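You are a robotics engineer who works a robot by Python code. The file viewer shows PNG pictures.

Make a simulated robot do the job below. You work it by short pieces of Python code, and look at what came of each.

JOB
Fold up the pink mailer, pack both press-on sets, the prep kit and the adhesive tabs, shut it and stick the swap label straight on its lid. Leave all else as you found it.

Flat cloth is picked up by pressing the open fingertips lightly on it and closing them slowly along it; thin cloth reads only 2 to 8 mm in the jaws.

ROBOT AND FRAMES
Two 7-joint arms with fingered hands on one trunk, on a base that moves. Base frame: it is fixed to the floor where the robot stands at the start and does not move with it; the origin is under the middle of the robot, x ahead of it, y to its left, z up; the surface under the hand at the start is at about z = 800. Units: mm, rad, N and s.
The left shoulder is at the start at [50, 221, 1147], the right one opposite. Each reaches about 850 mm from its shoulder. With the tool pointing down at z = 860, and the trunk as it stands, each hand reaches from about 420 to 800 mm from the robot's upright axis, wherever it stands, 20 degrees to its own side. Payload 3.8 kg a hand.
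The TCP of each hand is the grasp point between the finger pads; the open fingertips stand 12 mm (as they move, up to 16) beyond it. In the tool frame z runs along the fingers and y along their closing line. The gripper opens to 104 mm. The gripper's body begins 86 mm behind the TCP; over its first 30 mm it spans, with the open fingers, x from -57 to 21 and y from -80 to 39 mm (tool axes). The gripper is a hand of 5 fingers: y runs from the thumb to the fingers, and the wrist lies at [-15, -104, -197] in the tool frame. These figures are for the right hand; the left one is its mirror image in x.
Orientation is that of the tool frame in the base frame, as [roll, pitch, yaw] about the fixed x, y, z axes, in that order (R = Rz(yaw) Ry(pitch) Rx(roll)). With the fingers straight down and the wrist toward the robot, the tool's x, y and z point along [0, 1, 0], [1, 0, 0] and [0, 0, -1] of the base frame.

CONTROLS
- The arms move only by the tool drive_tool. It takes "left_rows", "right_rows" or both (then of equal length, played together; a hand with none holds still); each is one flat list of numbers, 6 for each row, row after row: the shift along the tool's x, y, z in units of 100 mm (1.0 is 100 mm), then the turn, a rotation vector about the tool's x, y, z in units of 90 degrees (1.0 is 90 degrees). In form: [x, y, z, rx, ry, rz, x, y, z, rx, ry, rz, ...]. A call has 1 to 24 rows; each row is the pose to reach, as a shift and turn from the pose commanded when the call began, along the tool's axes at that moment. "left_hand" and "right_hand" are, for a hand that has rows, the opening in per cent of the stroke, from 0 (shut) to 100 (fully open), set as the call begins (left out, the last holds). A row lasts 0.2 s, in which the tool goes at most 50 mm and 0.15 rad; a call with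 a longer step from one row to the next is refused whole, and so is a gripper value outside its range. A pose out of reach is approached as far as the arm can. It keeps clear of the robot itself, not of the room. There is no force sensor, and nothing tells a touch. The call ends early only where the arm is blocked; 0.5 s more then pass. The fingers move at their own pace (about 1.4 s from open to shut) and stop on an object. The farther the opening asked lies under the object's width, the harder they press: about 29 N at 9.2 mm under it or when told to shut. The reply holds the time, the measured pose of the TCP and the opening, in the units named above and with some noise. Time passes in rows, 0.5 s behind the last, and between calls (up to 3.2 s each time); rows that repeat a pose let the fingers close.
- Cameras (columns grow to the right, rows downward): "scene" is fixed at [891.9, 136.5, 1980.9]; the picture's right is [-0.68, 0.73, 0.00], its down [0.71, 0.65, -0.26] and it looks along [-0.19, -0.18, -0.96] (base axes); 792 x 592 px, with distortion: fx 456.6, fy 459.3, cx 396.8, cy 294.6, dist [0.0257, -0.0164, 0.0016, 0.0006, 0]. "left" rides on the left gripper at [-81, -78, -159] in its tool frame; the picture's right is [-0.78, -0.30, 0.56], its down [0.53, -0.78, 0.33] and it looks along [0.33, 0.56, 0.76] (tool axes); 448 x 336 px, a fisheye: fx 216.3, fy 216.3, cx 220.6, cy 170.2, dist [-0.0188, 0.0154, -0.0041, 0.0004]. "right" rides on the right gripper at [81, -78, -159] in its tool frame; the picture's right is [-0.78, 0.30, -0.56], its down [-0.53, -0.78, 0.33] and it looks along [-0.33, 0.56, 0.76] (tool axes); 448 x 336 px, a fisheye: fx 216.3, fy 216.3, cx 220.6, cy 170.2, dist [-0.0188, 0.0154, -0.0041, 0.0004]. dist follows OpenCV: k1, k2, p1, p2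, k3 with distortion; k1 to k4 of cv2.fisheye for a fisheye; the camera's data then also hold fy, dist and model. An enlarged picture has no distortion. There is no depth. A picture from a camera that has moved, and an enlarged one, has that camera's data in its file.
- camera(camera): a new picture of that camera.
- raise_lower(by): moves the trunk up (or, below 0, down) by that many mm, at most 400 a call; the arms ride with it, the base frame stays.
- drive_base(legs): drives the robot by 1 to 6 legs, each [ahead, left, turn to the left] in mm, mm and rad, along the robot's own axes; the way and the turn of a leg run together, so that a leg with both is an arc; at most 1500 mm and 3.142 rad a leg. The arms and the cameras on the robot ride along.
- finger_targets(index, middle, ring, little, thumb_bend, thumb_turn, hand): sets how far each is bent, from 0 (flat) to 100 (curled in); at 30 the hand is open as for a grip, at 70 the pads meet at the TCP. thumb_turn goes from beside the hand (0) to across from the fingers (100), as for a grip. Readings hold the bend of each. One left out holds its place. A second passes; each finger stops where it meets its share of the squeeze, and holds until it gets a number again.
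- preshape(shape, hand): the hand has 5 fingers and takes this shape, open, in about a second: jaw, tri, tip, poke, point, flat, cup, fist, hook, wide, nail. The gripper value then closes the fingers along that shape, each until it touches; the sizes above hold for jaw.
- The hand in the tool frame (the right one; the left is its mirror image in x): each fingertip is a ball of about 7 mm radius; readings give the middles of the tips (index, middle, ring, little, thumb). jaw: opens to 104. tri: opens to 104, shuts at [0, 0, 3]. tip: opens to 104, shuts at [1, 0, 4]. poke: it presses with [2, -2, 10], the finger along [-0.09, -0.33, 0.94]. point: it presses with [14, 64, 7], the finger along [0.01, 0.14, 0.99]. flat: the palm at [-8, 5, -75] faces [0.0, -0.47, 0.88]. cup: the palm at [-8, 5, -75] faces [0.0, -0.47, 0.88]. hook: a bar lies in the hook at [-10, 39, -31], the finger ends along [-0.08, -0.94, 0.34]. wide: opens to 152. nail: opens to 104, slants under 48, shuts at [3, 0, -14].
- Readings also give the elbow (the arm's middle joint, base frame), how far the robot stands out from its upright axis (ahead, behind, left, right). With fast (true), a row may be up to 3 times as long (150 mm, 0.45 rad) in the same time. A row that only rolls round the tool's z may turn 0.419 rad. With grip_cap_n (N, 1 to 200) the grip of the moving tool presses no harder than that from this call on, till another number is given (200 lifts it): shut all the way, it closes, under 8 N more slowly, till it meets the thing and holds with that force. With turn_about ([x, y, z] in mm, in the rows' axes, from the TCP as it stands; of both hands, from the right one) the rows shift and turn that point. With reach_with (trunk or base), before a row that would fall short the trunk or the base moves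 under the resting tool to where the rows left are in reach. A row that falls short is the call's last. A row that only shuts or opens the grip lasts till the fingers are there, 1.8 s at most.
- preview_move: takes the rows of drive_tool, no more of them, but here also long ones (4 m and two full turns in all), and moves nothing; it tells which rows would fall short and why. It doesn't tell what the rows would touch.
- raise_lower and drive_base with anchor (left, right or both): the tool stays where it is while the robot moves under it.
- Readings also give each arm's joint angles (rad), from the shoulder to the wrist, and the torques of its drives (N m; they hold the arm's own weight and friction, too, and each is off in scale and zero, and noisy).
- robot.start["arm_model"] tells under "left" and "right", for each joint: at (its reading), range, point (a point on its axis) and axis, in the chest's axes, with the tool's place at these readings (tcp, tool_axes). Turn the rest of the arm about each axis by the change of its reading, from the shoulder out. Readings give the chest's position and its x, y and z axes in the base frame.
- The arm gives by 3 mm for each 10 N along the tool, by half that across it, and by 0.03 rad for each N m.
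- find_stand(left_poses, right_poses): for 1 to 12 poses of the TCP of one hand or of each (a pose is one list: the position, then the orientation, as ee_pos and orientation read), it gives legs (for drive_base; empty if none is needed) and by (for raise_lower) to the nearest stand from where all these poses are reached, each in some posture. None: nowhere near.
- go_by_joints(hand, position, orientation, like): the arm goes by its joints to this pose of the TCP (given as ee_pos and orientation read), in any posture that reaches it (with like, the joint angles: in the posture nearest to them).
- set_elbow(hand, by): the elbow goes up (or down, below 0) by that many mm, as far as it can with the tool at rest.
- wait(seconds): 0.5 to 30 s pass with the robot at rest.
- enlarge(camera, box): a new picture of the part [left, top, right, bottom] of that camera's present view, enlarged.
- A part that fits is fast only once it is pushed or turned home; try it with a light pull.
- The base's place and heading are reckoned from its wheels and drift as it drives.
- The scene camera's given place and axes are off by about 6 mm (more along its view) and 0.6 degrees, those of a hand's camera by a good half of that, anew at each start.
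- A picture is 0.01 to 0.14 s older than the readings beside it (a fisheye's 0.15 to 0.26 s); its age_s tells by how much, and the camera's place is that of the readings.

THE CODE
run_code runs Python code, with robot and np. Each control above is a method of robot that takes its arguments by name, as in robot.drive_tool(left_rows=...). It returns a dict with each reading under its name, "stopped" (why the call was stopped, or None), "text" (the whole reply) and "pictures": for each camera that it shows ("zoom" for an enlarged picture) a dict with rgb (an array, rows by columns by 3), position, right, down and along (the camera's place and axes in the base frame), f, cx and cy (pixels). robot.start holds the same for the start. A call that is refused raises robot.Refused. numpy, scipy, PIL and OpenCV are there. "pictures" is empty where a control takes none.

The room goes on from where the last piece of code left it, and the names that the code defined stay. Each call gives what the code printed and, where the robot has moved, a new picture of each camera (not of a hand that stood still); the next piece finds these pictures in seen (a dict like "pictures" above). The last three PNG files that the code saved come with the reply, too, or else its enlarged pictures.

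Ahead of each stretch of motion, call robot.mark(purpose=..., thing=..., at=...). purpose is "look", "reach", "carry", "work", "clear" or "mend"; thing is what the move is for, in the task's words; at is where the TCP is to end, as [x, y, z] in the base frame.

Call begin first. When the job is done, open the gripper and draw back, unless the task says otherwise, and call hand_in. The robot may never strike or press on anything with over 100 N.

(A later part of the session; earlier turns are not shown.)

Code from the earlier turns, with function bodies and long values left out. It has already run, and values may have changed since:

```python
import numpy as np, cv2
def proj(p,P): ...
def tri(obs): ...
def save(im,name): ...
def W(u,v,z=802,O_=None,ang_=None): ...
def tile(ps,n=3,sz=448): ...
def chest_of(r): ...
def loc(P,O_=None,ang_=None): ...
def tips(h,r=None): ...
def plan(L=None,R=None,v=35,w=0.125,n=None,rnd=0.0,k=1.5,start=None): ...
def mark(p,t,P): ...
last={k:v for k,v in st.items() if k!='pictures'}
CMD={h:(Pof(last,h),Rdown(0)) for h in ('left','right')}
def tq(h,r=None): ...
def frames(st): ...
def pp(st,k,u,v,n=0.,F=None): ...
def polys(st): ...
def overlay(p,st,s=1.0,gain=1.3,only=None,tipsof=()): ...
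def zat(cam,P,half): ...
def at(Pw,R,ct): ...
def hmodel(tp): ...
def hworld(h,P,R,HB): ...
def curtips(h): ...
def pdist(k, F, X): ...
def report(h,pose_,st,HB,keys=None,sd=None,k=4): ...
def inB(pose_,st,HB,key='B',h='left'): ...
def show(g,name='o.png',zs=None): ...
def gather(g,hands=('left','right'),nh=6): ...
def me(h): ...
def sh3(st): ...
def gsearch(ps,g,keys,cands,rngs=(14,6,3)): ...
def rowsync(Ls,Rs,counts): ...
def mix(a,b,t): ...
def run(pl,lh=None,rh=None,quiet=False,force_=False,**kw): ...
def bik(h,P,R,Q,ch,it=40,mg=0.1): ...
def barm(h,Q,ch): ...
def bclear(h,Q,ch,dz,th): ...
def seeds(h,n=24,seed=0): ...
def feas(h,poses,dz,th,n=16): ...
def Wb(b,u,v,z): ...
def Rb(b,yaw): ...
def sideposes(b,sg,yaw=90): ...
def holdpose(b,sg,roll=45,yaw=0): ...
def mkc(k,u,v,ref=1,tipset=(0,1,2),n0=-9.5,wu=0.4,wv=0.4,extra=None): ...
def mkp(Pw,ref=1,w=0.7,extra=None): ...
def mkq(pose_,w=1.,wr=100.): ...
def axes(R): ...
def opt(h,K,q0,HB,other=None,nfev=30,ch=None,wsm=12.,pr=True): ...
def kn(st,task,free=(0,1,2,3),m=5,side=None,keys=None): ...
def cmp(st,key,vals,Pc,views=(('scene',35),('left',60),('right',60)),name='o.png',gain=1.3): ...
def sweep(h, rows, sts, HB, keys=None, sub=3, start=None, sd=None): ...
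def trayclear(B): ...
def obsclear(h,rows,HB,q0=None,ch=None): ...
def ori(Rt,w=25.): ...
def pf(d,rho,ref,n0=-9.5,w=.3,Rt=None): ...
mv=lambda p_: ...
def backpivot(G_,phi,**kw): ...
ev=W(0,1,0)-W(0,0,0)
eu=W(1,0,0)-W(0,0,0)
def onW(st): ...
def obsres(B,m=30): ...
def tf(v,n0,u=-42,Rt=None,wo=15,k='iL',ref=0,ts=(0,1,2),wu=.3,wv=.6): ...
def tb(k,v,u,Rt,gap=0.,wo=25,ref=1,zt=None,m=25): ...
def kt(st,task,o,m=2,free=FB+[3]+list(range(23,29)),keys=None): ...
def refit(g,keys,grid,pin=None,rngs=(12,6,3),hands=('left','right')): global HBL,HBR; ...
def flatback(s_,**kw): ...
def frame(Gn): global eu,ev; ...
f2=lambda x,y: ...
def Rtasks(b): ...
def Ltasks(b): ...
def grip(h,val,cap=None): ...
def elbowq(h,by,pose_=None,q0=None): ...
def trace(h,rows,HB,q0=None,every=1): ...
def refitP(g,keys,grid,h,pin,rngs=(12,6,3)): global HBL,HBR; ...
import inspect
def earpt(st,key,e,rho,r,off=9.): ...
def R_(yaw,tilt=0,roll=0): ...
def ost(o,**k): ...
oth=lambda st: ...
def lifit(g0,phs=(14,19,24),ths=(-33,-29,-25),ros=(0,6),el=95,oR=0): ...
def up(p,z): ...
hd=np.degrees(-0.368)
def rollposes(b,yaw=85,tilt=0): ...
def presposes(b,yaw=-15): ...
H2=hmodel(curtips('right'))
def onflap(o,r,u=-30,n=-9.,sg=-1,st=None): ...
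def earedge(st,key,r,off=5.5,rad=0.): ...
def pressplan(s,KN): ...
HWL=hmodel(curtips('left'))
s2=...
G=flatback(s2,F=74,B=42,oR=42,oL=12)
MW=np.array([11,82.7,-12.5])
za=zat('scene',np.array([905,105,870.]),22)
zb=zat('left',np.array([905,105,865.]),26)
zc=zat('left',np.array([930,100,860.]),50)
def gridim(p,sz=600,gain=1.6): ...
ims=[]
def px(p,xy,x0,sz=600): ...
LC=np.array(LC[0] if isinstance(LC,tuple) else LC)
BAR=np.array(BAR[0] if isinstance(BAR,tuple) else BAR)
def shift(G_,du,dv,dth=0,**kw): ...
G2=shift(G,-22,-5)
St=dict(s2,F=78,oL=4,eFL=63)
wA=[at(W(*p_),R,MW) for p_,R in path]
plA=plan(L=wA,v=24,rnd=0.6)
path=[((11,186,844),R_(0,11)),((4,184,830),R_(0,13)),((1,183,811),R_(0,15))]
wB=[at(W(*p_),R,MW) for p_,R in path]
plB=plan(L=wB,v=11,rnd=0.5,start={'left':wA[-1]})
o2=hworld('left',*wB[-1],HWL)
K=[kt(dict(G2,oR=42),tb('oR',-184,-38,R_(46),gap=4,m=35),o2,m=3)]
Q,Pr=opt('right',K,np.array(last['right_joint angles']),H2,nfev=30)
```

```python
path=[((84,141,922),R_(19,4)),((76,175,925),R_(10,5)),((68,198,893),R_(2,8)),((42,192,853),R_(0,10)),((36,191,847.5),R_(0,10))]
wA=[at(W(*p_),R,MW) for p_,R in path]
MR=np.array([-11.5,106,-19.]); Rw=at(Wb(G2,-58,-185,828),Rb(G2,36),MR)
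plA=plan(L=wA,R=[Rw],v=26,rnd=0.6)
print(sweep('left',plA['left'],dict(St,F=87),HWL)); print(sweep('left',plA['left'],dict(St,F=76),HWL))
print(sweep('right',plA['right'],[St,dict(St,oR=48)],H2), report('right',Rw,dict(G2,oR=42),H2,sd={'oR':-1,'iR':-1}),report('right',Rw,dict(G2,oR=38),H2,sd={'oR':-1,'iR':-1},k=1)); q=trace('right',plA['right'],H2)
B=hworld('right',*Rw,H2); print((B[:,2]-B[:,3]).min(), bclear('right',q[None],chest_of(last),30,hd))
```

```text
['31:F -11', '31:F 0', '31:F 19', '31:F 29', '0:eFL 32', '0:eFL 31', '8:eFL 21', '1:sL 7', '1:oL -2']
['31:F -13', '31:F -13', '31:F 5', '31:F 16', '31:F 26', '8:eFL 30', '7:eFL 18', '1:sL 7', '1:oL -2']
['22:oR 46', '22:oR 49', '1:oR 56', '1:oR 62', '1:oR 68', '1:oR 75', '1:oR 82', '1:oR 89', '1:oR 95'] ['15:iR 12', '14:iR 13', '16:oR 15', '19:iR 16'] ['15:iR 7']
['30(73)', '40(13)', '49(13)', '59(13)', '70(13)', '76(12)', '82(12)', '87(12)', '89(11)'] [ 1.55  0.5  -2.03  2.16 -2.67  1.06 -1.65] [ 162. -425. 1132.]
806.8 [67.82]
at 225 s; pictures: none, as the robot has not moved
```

```python
mark('mend','pink mailer: rocked back, set it flat again',wA[-1][0])
run(plA)
s3=refit(St,['x','y','z','th','pitch','F','B','oR','oL','eFR','eBL','lid'],{'F':[74,80],'oR':[40,48]}); show(s3); HWL=hmodel(curtips('left')); print(report('left',me('left'),s3,HWL,k=4))
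F_=frames(s3); print(((LC-F_['dL'][1])@F_['dL'][0]).round(1))
```

```text
L loc [-47.  180.1 850.2] dev [0.6 0.1 0.6] drot [ 0.3 -0.1  0.1] open 151.9 q [ 0.94  1.35 -1.04  1.58  1.33 -0.91  0.18] elb [ 287.  427. 1128.]
R loc [-172.2 -243.2  810.4] dev [ 0.3 -0.2  1.4] drot [-0.2 -0.6 -0.2] open 137.9 q [ 1.54  0.51 -2.03  2.17 -2.69  1.07 -1.65] elb [ 163. -429. 1130.]
  sign clr 86 chest [1.0, -0.8, 1183.9] t 226.9 stopped None
{'x': 608.83, 'y': 56.21, 'z': 841.23, 'th': -26.92, 'pitch': 33.64, 'F': 81.07, 'B': 41.75, 'oR': 40.32, 'oL': 6.41, 'eFR': 64.31, 'eBL': 58.37, 'lid': -4.18} n 225 rms 0.95
['1:oL 2', '2:iL 3', '0:oL 4', '7:eFL 8']
[250.2 174.2  57.2]
at 227 s; pictures: scene, right, left, o.png
```

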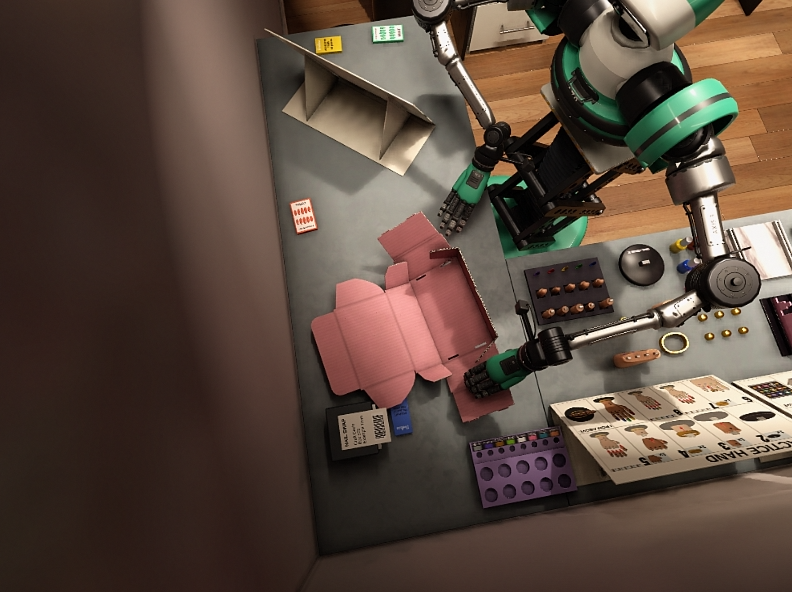

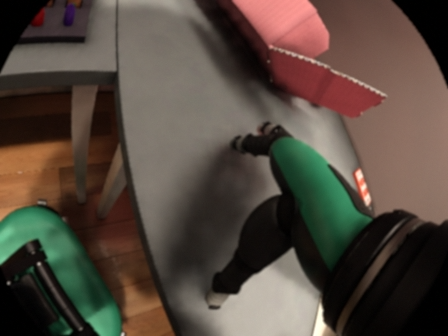

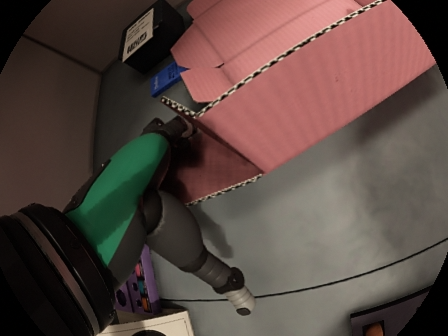

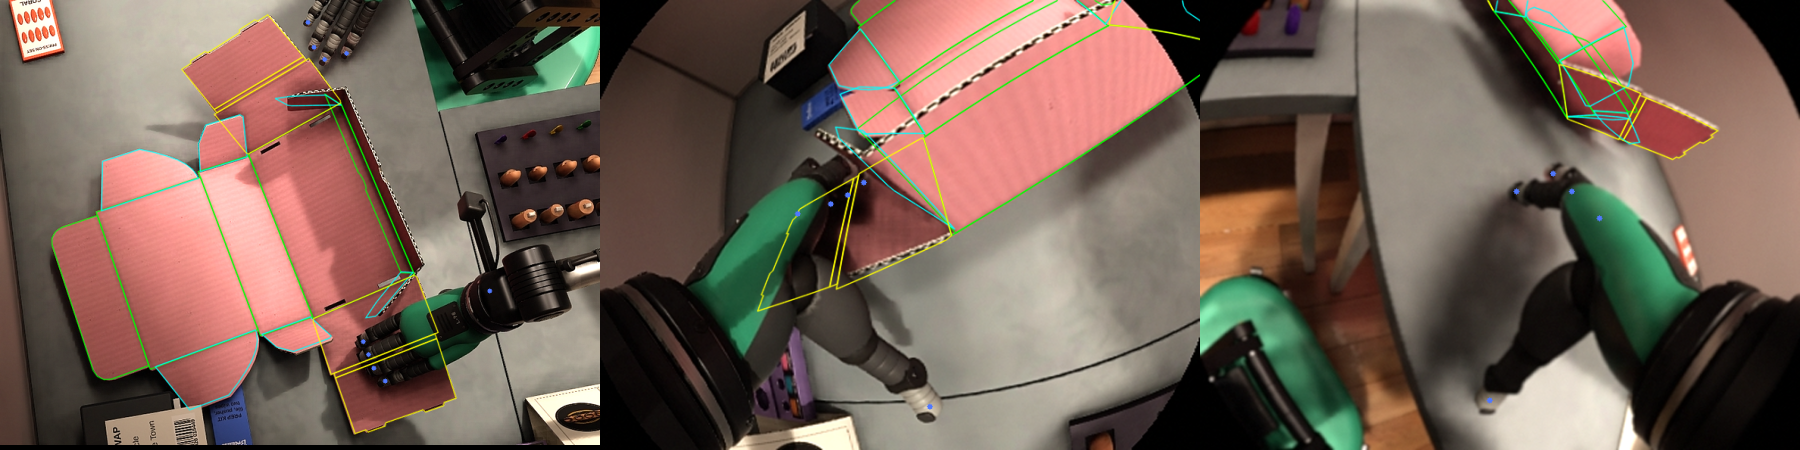

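```python
path=[((30,191,845),R_(0,10)),((8,187,842),R_(0,11)),((1,186,829),R_(0,13)),((-2,186,811),R_(0,15))]
wB=[at(W(*p_),R,MW) for p_,R in path]; plB=plan(L=wB,v=11,rnd=0.5)
mark('mend','pink mailer: rocked back, set it flat again',wB[-1][0])
run(plB)
s=refit(dict(G2,oL=0,F=70,th=-25),['x','y','th','F','B','oR','oL','eFR','eBR','eBL','eFL','lid'],{'th':[-27,-23,-19],'x':[G2['x']-10,G2['x'],G2['x']+12],'y':[G2['y'],G2['y']+12]}); show(s); HWL=hmodel(curtips('left')); print(report('left',me('left'),s,HWL,k=4),report('right',me('right'),s,H2,k=3))
```

```text
L loc [-84.3 174.8 820.3] dev [ 0.9 -0.2 -0. ] drot [ 0.2  0.1 -0.3] open 151.9 q [ 0.88  1.39 -1.06  1.63  1.34 -0.92  0.2 ] elb [ 280.  432. 1133.]
R loc [-172.1 -244.4  809.3] dev [ 0.4 -1.4  0.3] drot [-0.2 -0.6 -0.1] open 137.9 q [ 1.54  0.51 -2.03  2.17 -2.69  1.07 -1.65] elb [ 163. -429. 1130.]
  sign clr 86 chest [0.9, -0.8, 1183.9] t 228.7 stopped None
{'x': 592.95, 'y': 62.48, 'th': -24.11, 'F': 63.89, 'B': 42.6, 'oR': 41.7, 'oL': -1.23, 'eFR': 73.31, 'eBR': 52.42, 'eBL': 59.3, 'eFL': 63.43, 'lid': -3.44} n 267 rms 0.50
['0:oL 1', '1:oL 1', '2:sL 4', '35:eFL 11'] ['16:oR 22', '15:iR 23', '1:oR 23']
at 229 s; pictures: scene, left, o.png
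```

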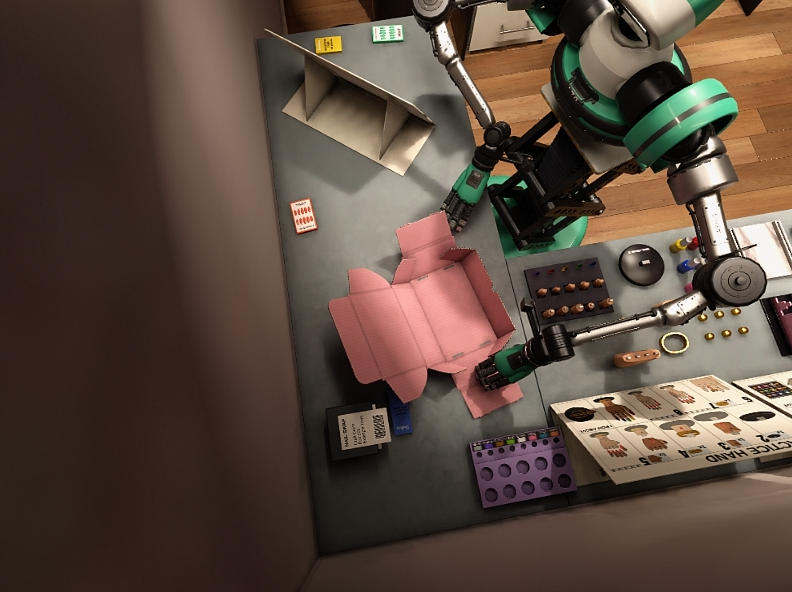

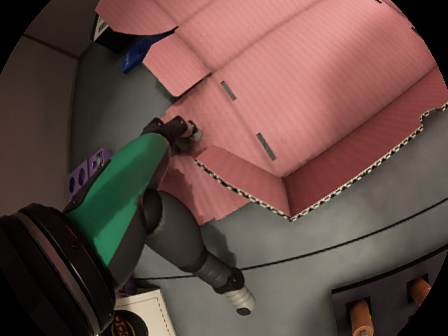

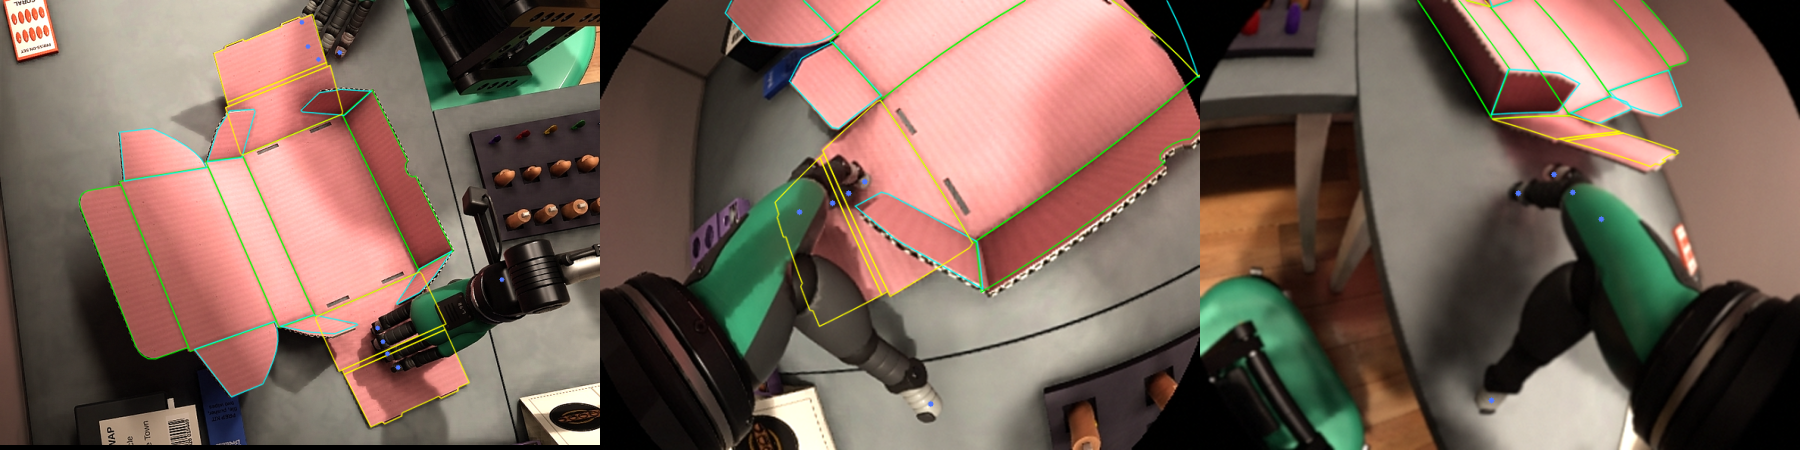

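```python
frame(s); s['oL']=8
KN=[(42.6,59,53,16,0,22,4),(42.6,59,53,5.5,0,22,4),(52,65,52,5.5,2,22,3),(62,71,51,5.5,2.5,23,3),(73,76,50,5.5,2.5,23,3),(83,80,49,5.5,2.5,23,2),(90,81,48,5.5,3,23,-4)]
PL_,STs=pressplan(s,KN)
T0=loc(tips('left')[1]); print(T0)
m1=at(W(T0[0]+8,T0[1]+3,868),R_(3,12),MW); m2=at(W(45,172,915),R_(12,7),MW); m3=up(PL_[0],9)
pl=plan(L=[m1,m2,m3],v=32,rnd=0.7); print(sweep('left',pl['left'],s,HWL)); trace('left',pl['left'],HWL,every=2)
mark('reach','pink mailer: back wall, by its left ear',PL_[1][0])
run({'left':plan(L=[m1,m2],v=32,rnd=0.7)['left']})
s1=refit(s,['x','y','th','F','B','oR','oL','eFR','eBR','eBL','eFL','lid'],{'oL':[3,14]}); show(s1)
```

```text
[ 10.94 181.22 811.95]
['1:oL -5', '1:oL 13', '0:eBL 16', '0:eBL 24', '0:eBL 18', '1:eBL 16', '1:eBL 17']
['140(23)', '173(23)', '217(23)', '237(6)'] [ 1.03  1.17 -1.    1.68  0.91 -1.16  0.86] [ 320.  392. 1111.]
L loc [-33.1 142.7 914.6] dev [ 1.4 -1.1  1.9] drot [ 0.4  0.1 -0.2] open 151.5 q [ 0.98  1.4  -0.96  1.79  1.16 -1.07  0.59] elb [ 284.  433. 1146.]
R loc [-163.  -248.2  809.2] dev [ 0.5 -1.3  0.2] drot [-0.2 -0.6 -0.1] open 137.9 q [ 1.54  0.51 -2.03  2.17 -2.69  1.07 -1.65] elb [ 163. -429. 1130.]
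  sign clr 86 chest [1.1, -0.8, 1183.8] t 230.1 stopped None
{'x': 594.03, 'y': 62.85, 'th': -24.26, 'F': 62.99, 'B': 42.99, 'oR': 41.2, 'oL': 16.0, 'eFR': 72.54, 'eBR': 51.96, 'eBL': 58.26, 'eFL': 66.66, 'lid': -3.67} n 298 rms 0.60
at 230 s; pictures: scene, left, o.png
```

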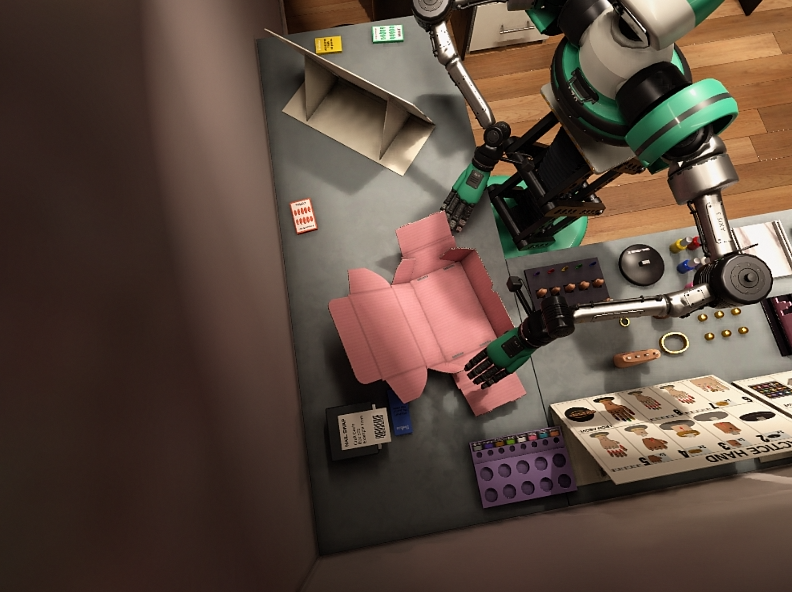

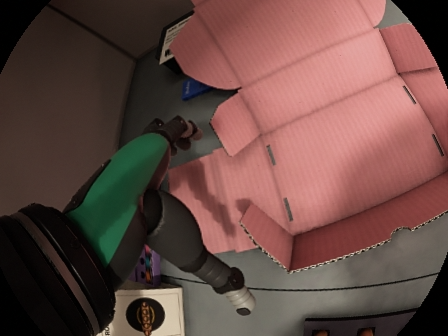

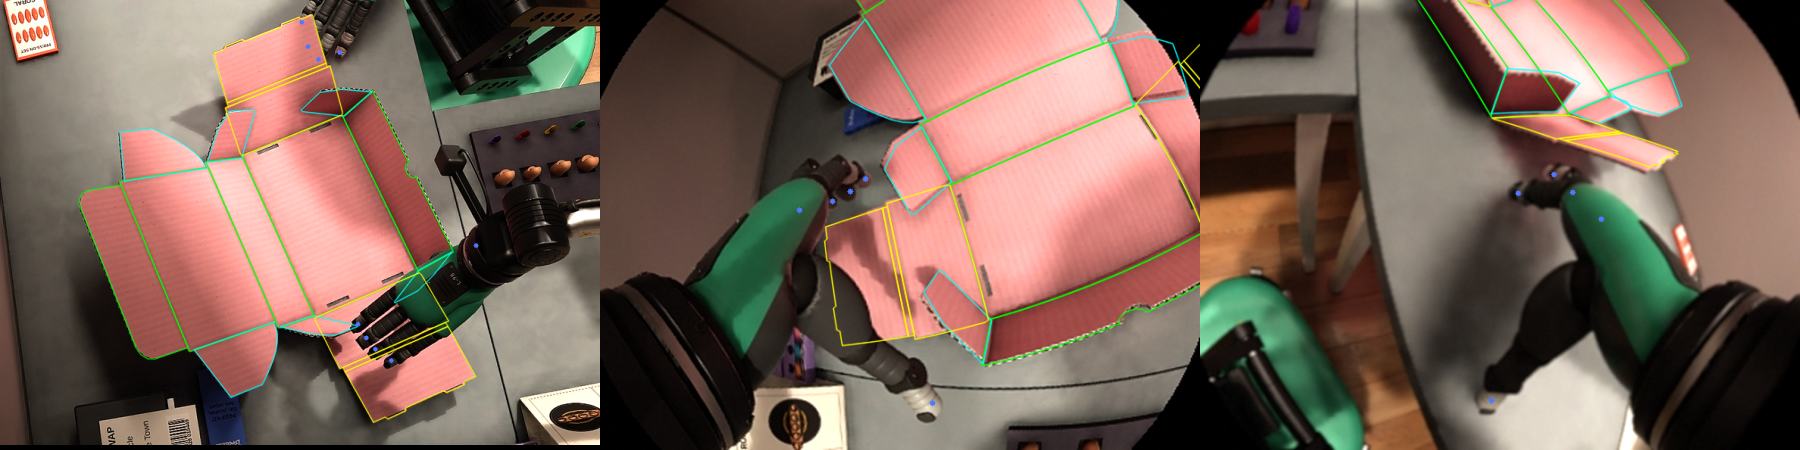

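```python
s=s1; frame(s); T_=curtips('left'); VAL=(T_[0]+T_[1])/2*[-1,1,1]; print(VAL)
KN=[(43,58.5,53,15,0,22,4),(43,58.5,53,5.5,0,22,4),(52,64,52,5.5,2,22,3),(62,70,51,5.5,2.5,23,3),(73,76,50,5.5,2.5,23,3),(83,80,49,5.5,2.5,23,2),(90,81,48,5.5,3,23,-4)]
PL_,STs=pressplan(s,KN)
pl=plan(L=[up(mix(CMD['left'],PL_[0],.85),14),PL_[0]],v=22,rnd=0.6); print(sweep('left',pl['left'],s,HWL))
run(pl)
s1=refit(s,['x','y','th','F','B','eBL'],{'B':[43]}); print(inB(me('left'),s1,hmodel(curtips('left')),'eBL').round(1))
ims=[]
for c,hf in (('left',32),('scene',22)):
    p=zat(c,tips('left')[0],hf); ims.append(overlay(p,s1,700/p['rgb'].shape[1],gain=1.6,only=['eBL'],tipsof=('left',)))
save(tile(ims,2,700),'o.png')
```

```text
[  2.45  83.   -13.2 ]
['0:eBL 29', '0:eBL 21', '1:eBL 19', '1:eBL 12', '0:eBL 7']
L loc [ 19.8 112.6 885. ] dev [ 0.5 -0.  -0.6] drot [ 0.4 -0.1 -0.1] open 151.5 q [ 1.06  1.18 -1.06  1.68  0.91 -1.13  0.87] elb [ 321.  393. 1112.]
R loc [-163.2 -249.5  809.3] dev [ 0.4 -1.4  0.3] drot [-0.2 -0.6 -0.1] open 137.9 q [ 1.56  0.5  -2.04  2.18 -2.69  1.07 -1.63] elb [ 164. -425. 1132.]
  sign clr 86 chest [1.4, -0.5, 1181.3] t 231.7 stopped None
{'x': 593.64, 'y': 62.91, 'th': -24.24, 'F': 63.28, 'B': 42.87, 'eBL': 59.78} n 311 rms 0.63
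[[154.5 168.8   5.2]
 [149.4 179.4  -8.4]
 [148.4 193.3 -17.6]
 [154.3 221.2 -20.4]
 [ 49.3 240.  110.9]]
at 232 s; pictures: scene, left, o.png
```

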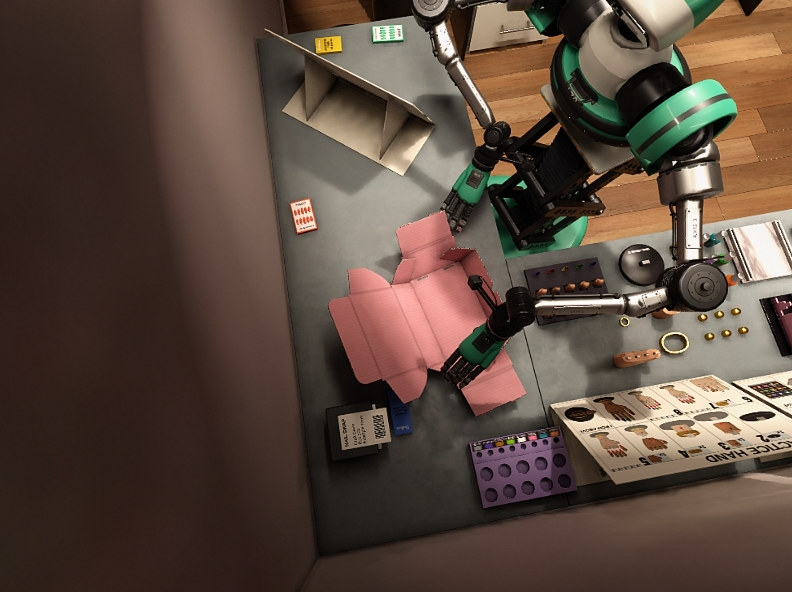

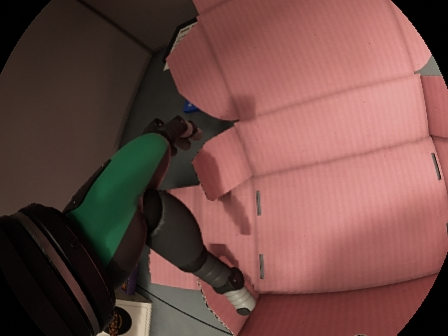

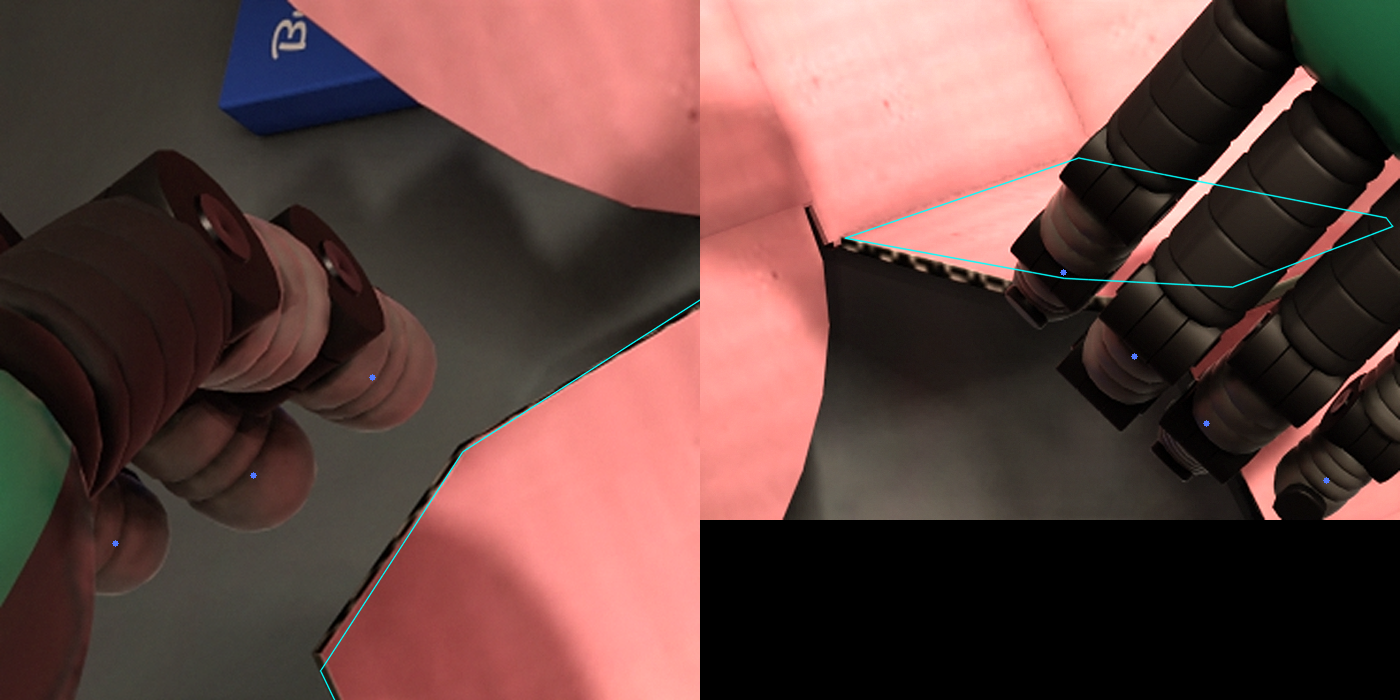

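```python
s=s1; frame(s); PL_,STs=pressplan(s,KN); H2=hmodel(curtips('right')); print(curtips('right')[1])
oL_=hworld('left',*PL_[3],HWL)
K=[kt(dict(s,oR=45,B=62),tb('oR',-184,-44,R_(36),gap=0.5),oL_),
   kt(dict(s,oR=58,B=62,eBR=65,eFR=75),tb('oR',-182,-34,R_(42)),oL_),
   kt(dict(s,oR=72,B=70,eBR=78,eFR=80),tb('oR',-179,-28,R_(50)),oL_),
   kt(dict(s,oR=86,B=80,eBR=88,eFR=88),tb('oR',-176,-24,R_(58)),oL_)]
Q,Pr=opt('right',K,np.array(last['right_joint angles']),H2,nfev=30); trace('right',Pr,H2)
pl=rowsync(PL_[1:4],[mix(CMD['right'],Pr[0],.3),mix(CMD['right'],Pr[0],.7),Pr[0]],[2,3,3]); print(sweep('right',pl['right'],s,H2))
mark('work','pink mailer: back wall',PL_[3][0])
run(pl)
s1=refit(dict(s,B=60,eBL=69,oR=45),['x','y','th','F','B','oR','oL','eFR','eBR','eBL','lid'],{'B':[48,55,62]}); show(s1); print(inB(me('left'),s1,hmodel(curtips('left')),'eBL').round(1),curtips('left')[:3])
```

```text
[-10.8 105.3 -19.5]
cost 16
[-135.0, -232.0, 819.0] y [0.77, 0.64, 0.02] z [-0.01, 0.04, -1.0] tip1 [-47.0, -174.0, 840.0] th [-179.0, -296.0, 827.0] ['14:iR -2', '13:iR -1', '15:iR -1'] zmin 819 m 0.28
[-117.0, -224.0, 830.0] y [0.72, 0.69, 0.03] z [0.01, 0.03, -1.0] tip1 [-34.0, -159.0, 852.0] th [-157.0, -290.0, 838.0] ['16:oR -1', '1:oR -0', '15:iR 0'] zmin 830 m 0.35
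[-105.0, -217.0, 835.0] y [0.66, 0.75, 0.03] z [0.03, 0.02, -1.0] tip1 [-28.0, -145.0, 858.0] th [-140.0, -286.0, 843.0] ['1:oR -1', '16:oR 2', '15:sR 5'] zmin 835 m 0.42
[-95.0, -209.0, 836.0] y [0.59, 0.81, 0.04] z [0.05, 0.01, -1.0] tip1 [-25.0, -131.0, 860.0] th [-123.0, -281.0, 844.0] ['1:oR -1', '16:oR 4', '15:oR 10'] zmin 836 m 0.47
['72(12)', '65(12)', '59(12)', '53(12)'] [ 1.73  0.42 -2.06  1.93 -2.39  0.68 -2.06] [ 185. -409. 1176.]
['15:iR 14', '15:iR 10', '15:iR 6', '14:iR 3', '14:iR -1', '14:iR -4', '14:iR -7', '14:iR -9']
L loc [-12.   98.6 877.3] dev [0.8 0.2 0.4] drot [ 0.1 -0.1 -0.1] open 151.8 q [ 1.    1.27 -1.06  1.84  0.85 -1.12  1.02] elb [ 303.  412. 1120.]
R loc [-134.4 -232.6  820.2] dev [ 0.5 -0.3  0.8] drot [-0.1 -0.2 -0.2] open 137.9 q [ 1.6   0.51 -2.02  2.09 -2.59  0.91 -1.74] elb [ 163. -425. 1145.]
  sign clr 71 chest [1.4, -0.5, 1181.3] t 233.7 stopped None
{'x': 589.2, 'y': 58.94, 'th': -21.34, 'F': 63.31, 'B': 51.24, 'oR': 50.36, 'oL': 14.05, 'eFR': 74.29, 'eBR': 60.44, 'eBL': 63.81, 'lid': -3.66} n 275 rms 0.74
[[140.9 166.6  12.4]
 [137.4 176.9  -0.8]
 [136.9 189.5 -12.4]
 [145.9 216.1 -18.1]
 [ 50.1 259.5 114.5]] [[  6.5  82.2 -14.1]
 [-10.6  83.3 -13.5]
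 [-27.4  83.7 -17. ]]
at 234 s; pictures: scene, right, left, o.png
```

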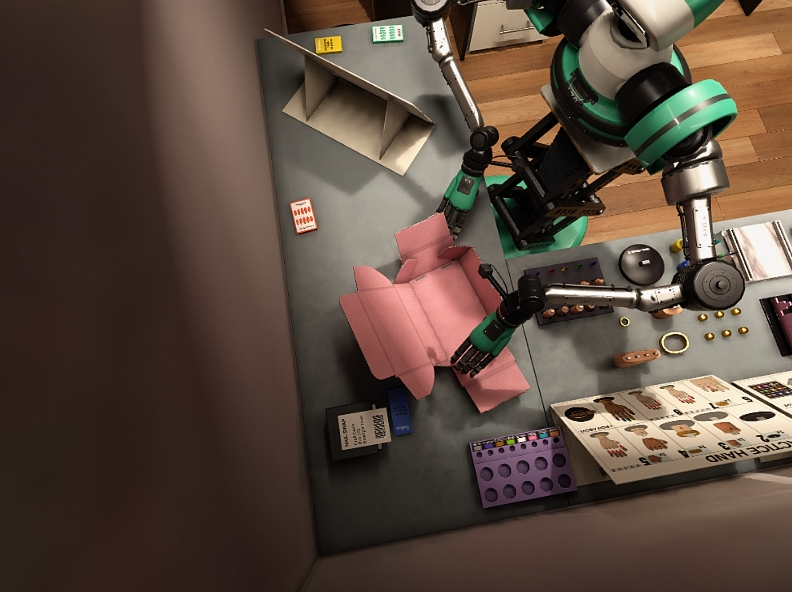

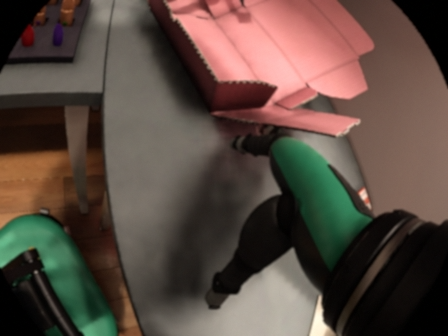

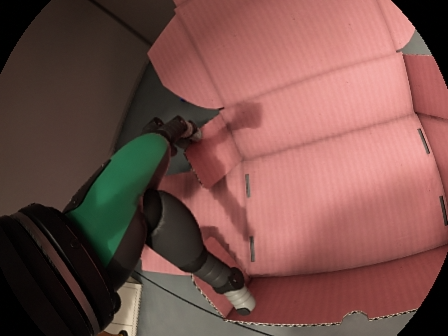

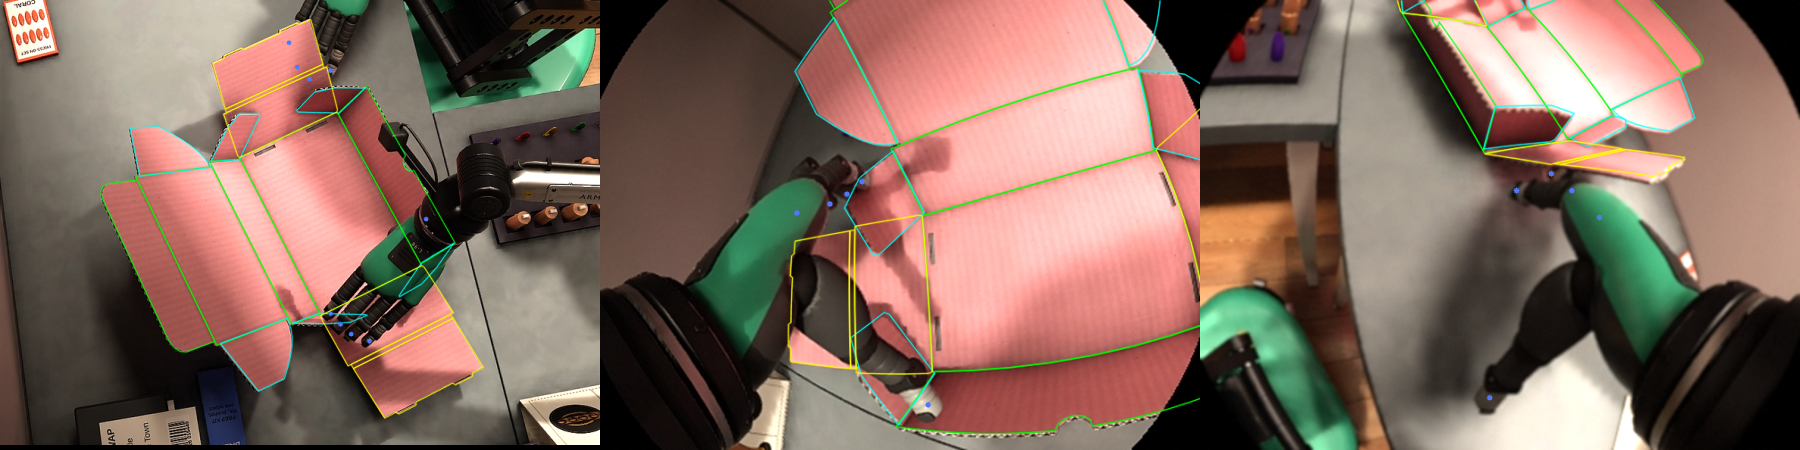

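```python
cmp(s1,'eBL',[58,64,70,76],tips('left')[0],views=(('left',36),('scene',24),('right',30)),gain=1.7)
im1=cv2.imread('o.png')[...,::-1]
ims=[]
for c,hf in (('left',26),('scene',18),('right',18)):
    p=zat(c,tips('left')[0],hf); ims.append(overlay(p,s1,600/p['rgb'].shape[1],gain=1.8,only=['base'],tipsof=('left',)))
save(tile(ims,3,600),'o2.png')
```

```text
at 234 s; pictures: o.png, o2.png
```

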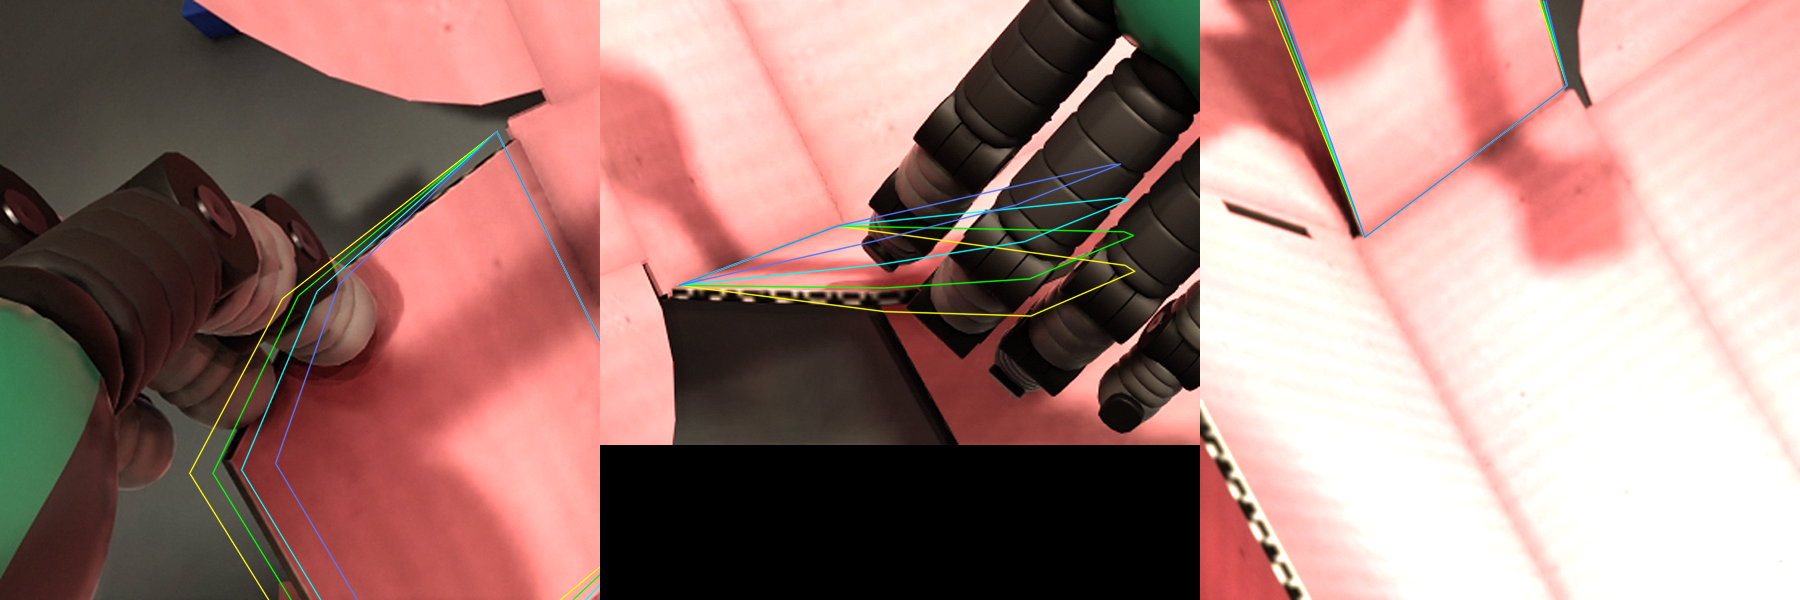

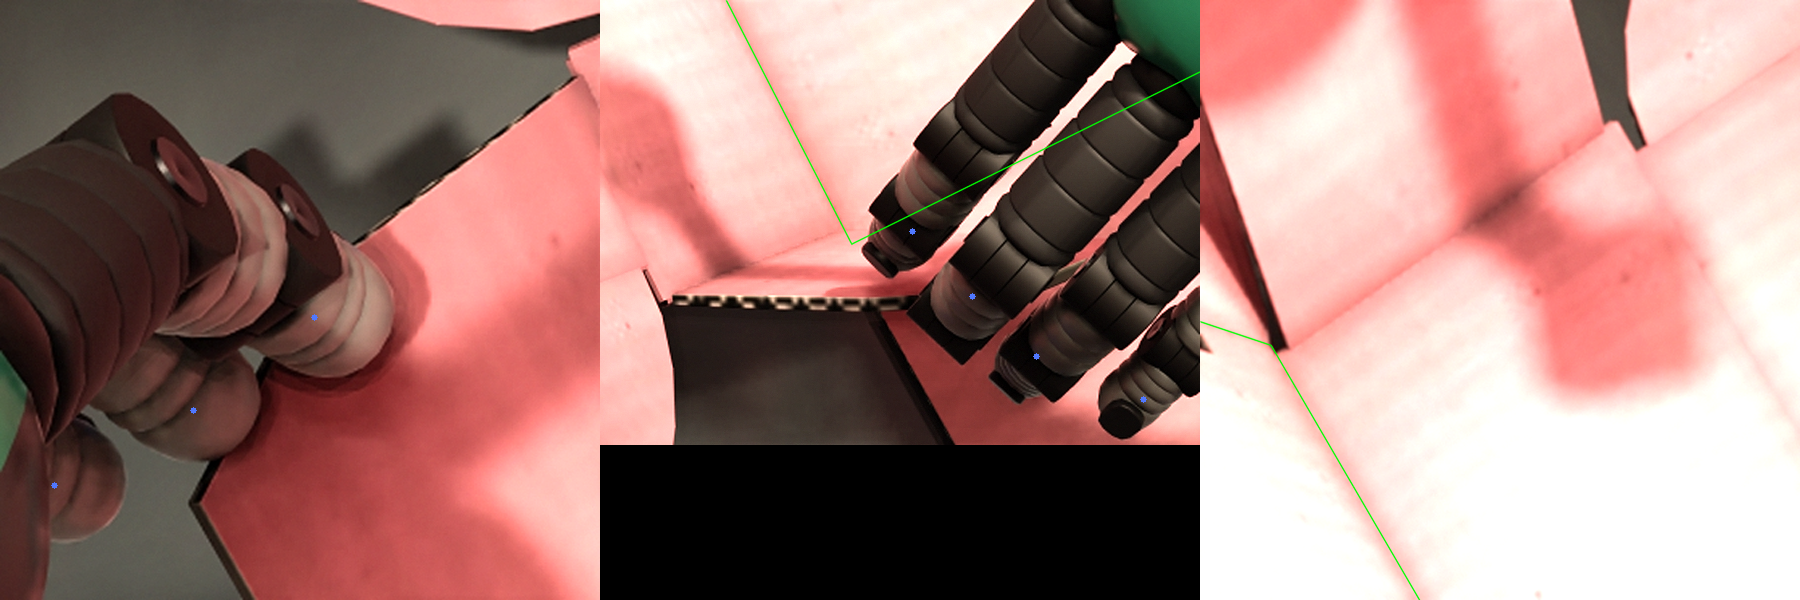

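```python
s=dict(s1,eBL=66); frame(s); T_=curtips('left'); ML=T_[1]*[-1,1,1]
F_=frames(s); tipE=(tips('left')[1]-F_['eBL'][1])@F_['eBL'][0]; print('tip in ear',tipE.round(1),axes(CMD['left'][1]))
def earpress(s,B_,e_,rad,yaw,pit,tE=None,roll=0):
    tE=tipE if tE is None else tE
    st=dict(s,B=B_,eBL=e_,lid=-3.5*np.cos(np.radians(B_))); P_=pp(st,'eBL',*tE); c=pp(st,'base',74.5,0); e1=frames(st)['base'][0][:,1]; d=P_-c; d=d-(d@e1)*e1
    return at(P_-rad*d/np.linalg.norm(d),R_(yaw,pit,roll),ML),st
tE=np.array([tipE[0],tipE[1],0.])
KA=[(51.5,69,2.5,20,3),(54,78,4.5,20,3),(59,88,5,19,3),(64,96,5,18,3)]
PA=[earpress(s,*k,tE=tE) for k in KA]
for p_,st in PA: print(loc(hworld('left',*p_,HWL)[[1,4],:3]).round(1).tolist(),report('left',p_,st,HWL,k=4),report('left',p_,st,HWL,keys=['F','eFL'],k=1))
print(loc(tips('left')[1]).round(1))
pl=rowsync([p_ for p_,_ in PA],None,[1,2,2,2]); t0=tq('left')
mark('work','pink mailer: back wall',PA[-1][0][0])
run(pl)
s1=refit(dict(s,B=63,eBL=95),['x','y','th','roll','z','F','B','oR','oL','eFR','eBR','eBL','lid'],{'B':[52,58,64],'eBL':[85,96]}); show(s1); print(inB(me('left'),s1,hmodel(curtips('left')),'eBL').round(1),curtips('left')[:3])
```

```text
tip in ear [137.4 176.8  -3.2] ('y', [0.94, 0.34, -0.05], 'z', [-0.05, -0.02, -1.0])
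[[68.5, 137.9, 886.2], [-83.5, 70.3, 896.2]] ['1:eBL -7', '16:eBL 4', '0:eBL 5', '2:eBL 5'] ['4:F 28']
[[63.1, 128.6, 885.5], [-89.0, 61.0, 895.5]] ['1:eBL -8', '16:eBL 2', '0:eBL 6', '2:eBL 6'] ['4:F 24']
[[55.0, 118.0, 884.4], [-98.2, 52.9, 894.4]] ['1:eBL -8', '16:eBL 2', '2:eBL 7', '0:eBL 7'] ['4:F 19']
[[48.3, 109.3, 882.2], [-106.0, 47.0, 892.2]] ['1:eBL -9', '16:eBL 1', '2:eBL 7', '0:eBL 8'] ['4:F 15']
[ 70.9 143.  886.6]
L loc [-27.7  73.  871.6] dev [ 0.4  0.5 -1. ] drot [0.2 0.1 0.1] open 150.8 q [ 0.96  1.29 -1.07  1.97  0.8  -1.15  1.09] elb [ 300.  416. 1119.]
R loc [-143.2 -220.2  819.8] dev [ 0.6 -0.4  0.4] drot [-0.1 -0.2 -0.3] open 137.9 q [ 1.6   0.51 -2.02  2.09 -2.59  0.91 -1.74] elb [ 163. -425. 1145.]
  sign clr 71 chest [1.5, -0.5, 1181.3] t 235.6 stopped None
{'x': 582.65, 'y': 60.42, 'th': -22.21, 'roll': -0.67, 'z': 805.17, 'F': 67.15, 'B': 46.06, 'oR': 51.76, 'oL': 17.53, 'eFR': 68.6, 'eBR': 65.64, 'eBL': 101.42, 'lid': 1.74} n 278 rms 0.82
[[118.8 183.2   8.1]
 [113.  183.3  -8.8]
 [114.7 185.7 -25.6]
 [122.1 203.9 -46.4]
 [ 16.2 310.5  31.2]] [[  6.5  82.2 -14.1]
 [-11.2  81.5 -12. ]
 [-27.4  83.7 -17. ]]
at 236 s; pictures: scene, left, o.png
```

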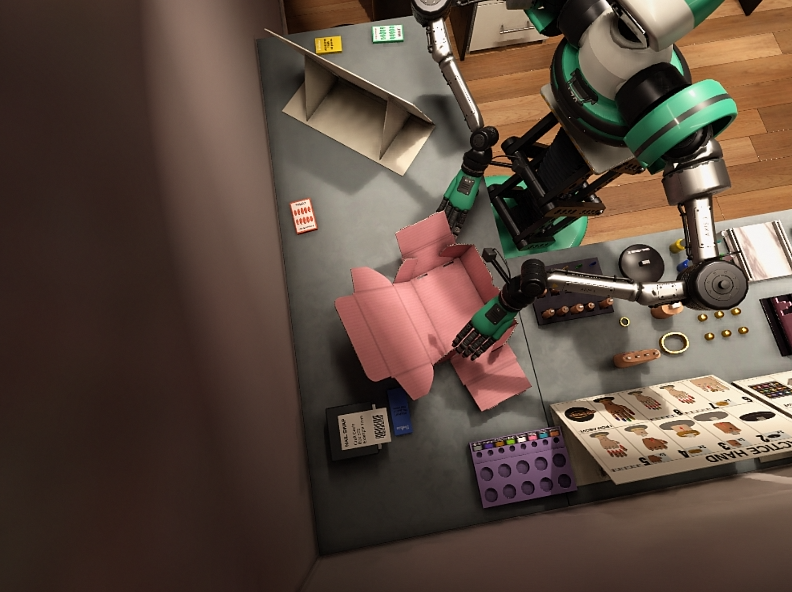

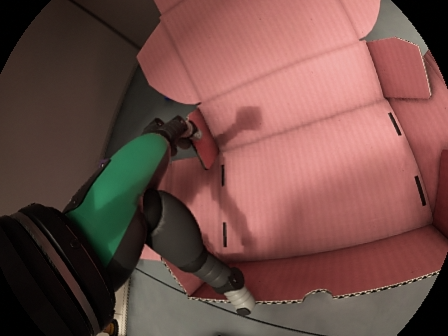

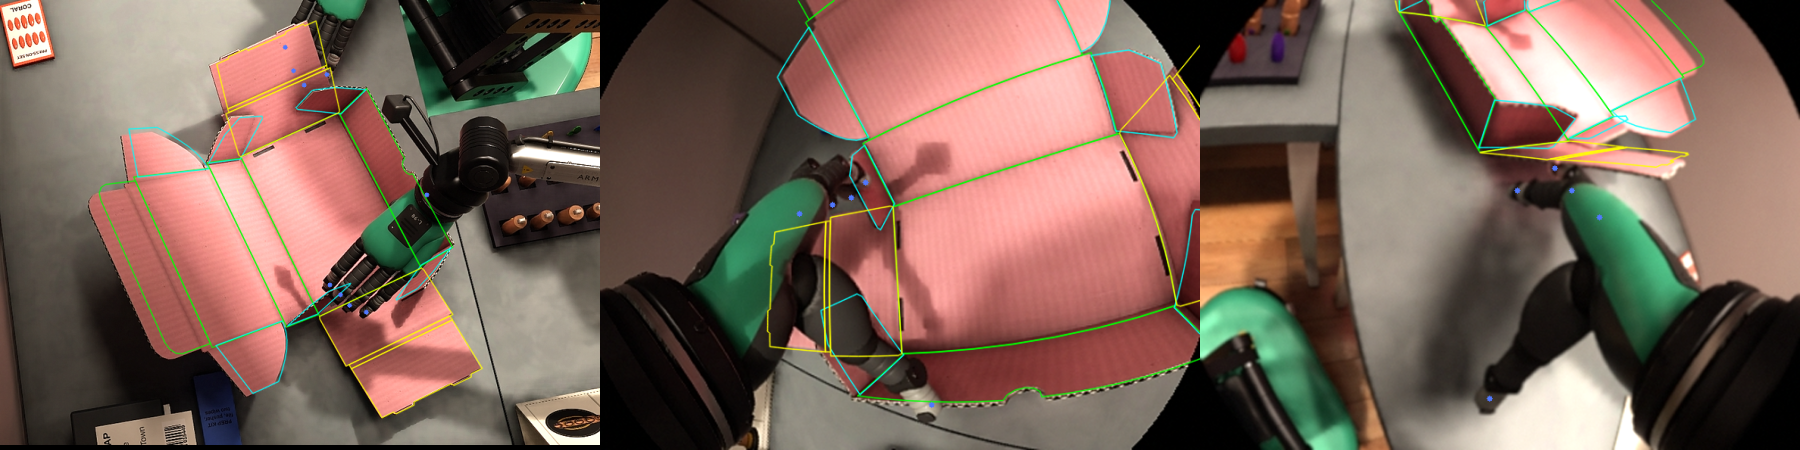

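```python
ps=gather(s1)
cands=[dict(backpivot(flatback(s1),ph),B=B_+ph,roll=ro,lid=-3.5) for ph in (0,4,8) for B_ in (42,46) for ro in (0,-3)]
s2=gsearch(ps,s1,['x','y','z','th','pitch','roll','F','B','oR','oL','eFR','eBR','eBL','lid'],cands,(12,6,3)); show(s2)
print(inB(me('left'),s2,hmodel(curtips('left')),'eBL').round(1), loc(polys(s2)['base']).round(), report('right',me('right'),s2,hmodel(curtips('right'))))
ims=[]
for c,hf in (('left',36),('scene',24),('right',40)):
    p=zat(c,tips('left')[0],hf); ims.append(overlay(p,s2,600/p['rgb'].shape[1],gain=1.6,only=['eBL'],tipsof=('left',)))
save(tile(ims,3,600),'o2.png')
```

```text
{'x': 584.63, 'y': 59.39, 'z': 805.84, 'th': -21.72, 'pitch': 2.41, 'roll': -0.07, 'F': 62.72, 'B': 48.9, 'oR': 50.53, 'oL': 17.2, 'eFR': 73.01, 'eBR': 59.95, 'eBL': 101.59, 'lid': -3.74} n 361 rms 0.67
[[119.5 184.7   7. ]
 [113.6 184.6  -9.8]
 [115.3 186.7 -26.7]
 [122.9 204.5 -47.8]
 [ 17.8 313.2  28.1]] [[ -78.  118.  809.]
 [  71.  117.  803.]
 [  69. -120.  803.]
 [ -80. -119.  809.]] ['15:oR 3', '16:oR 3', '1:oR 3', '14:iR 3']
at 236 s; pictures: o.png, o2.png
```

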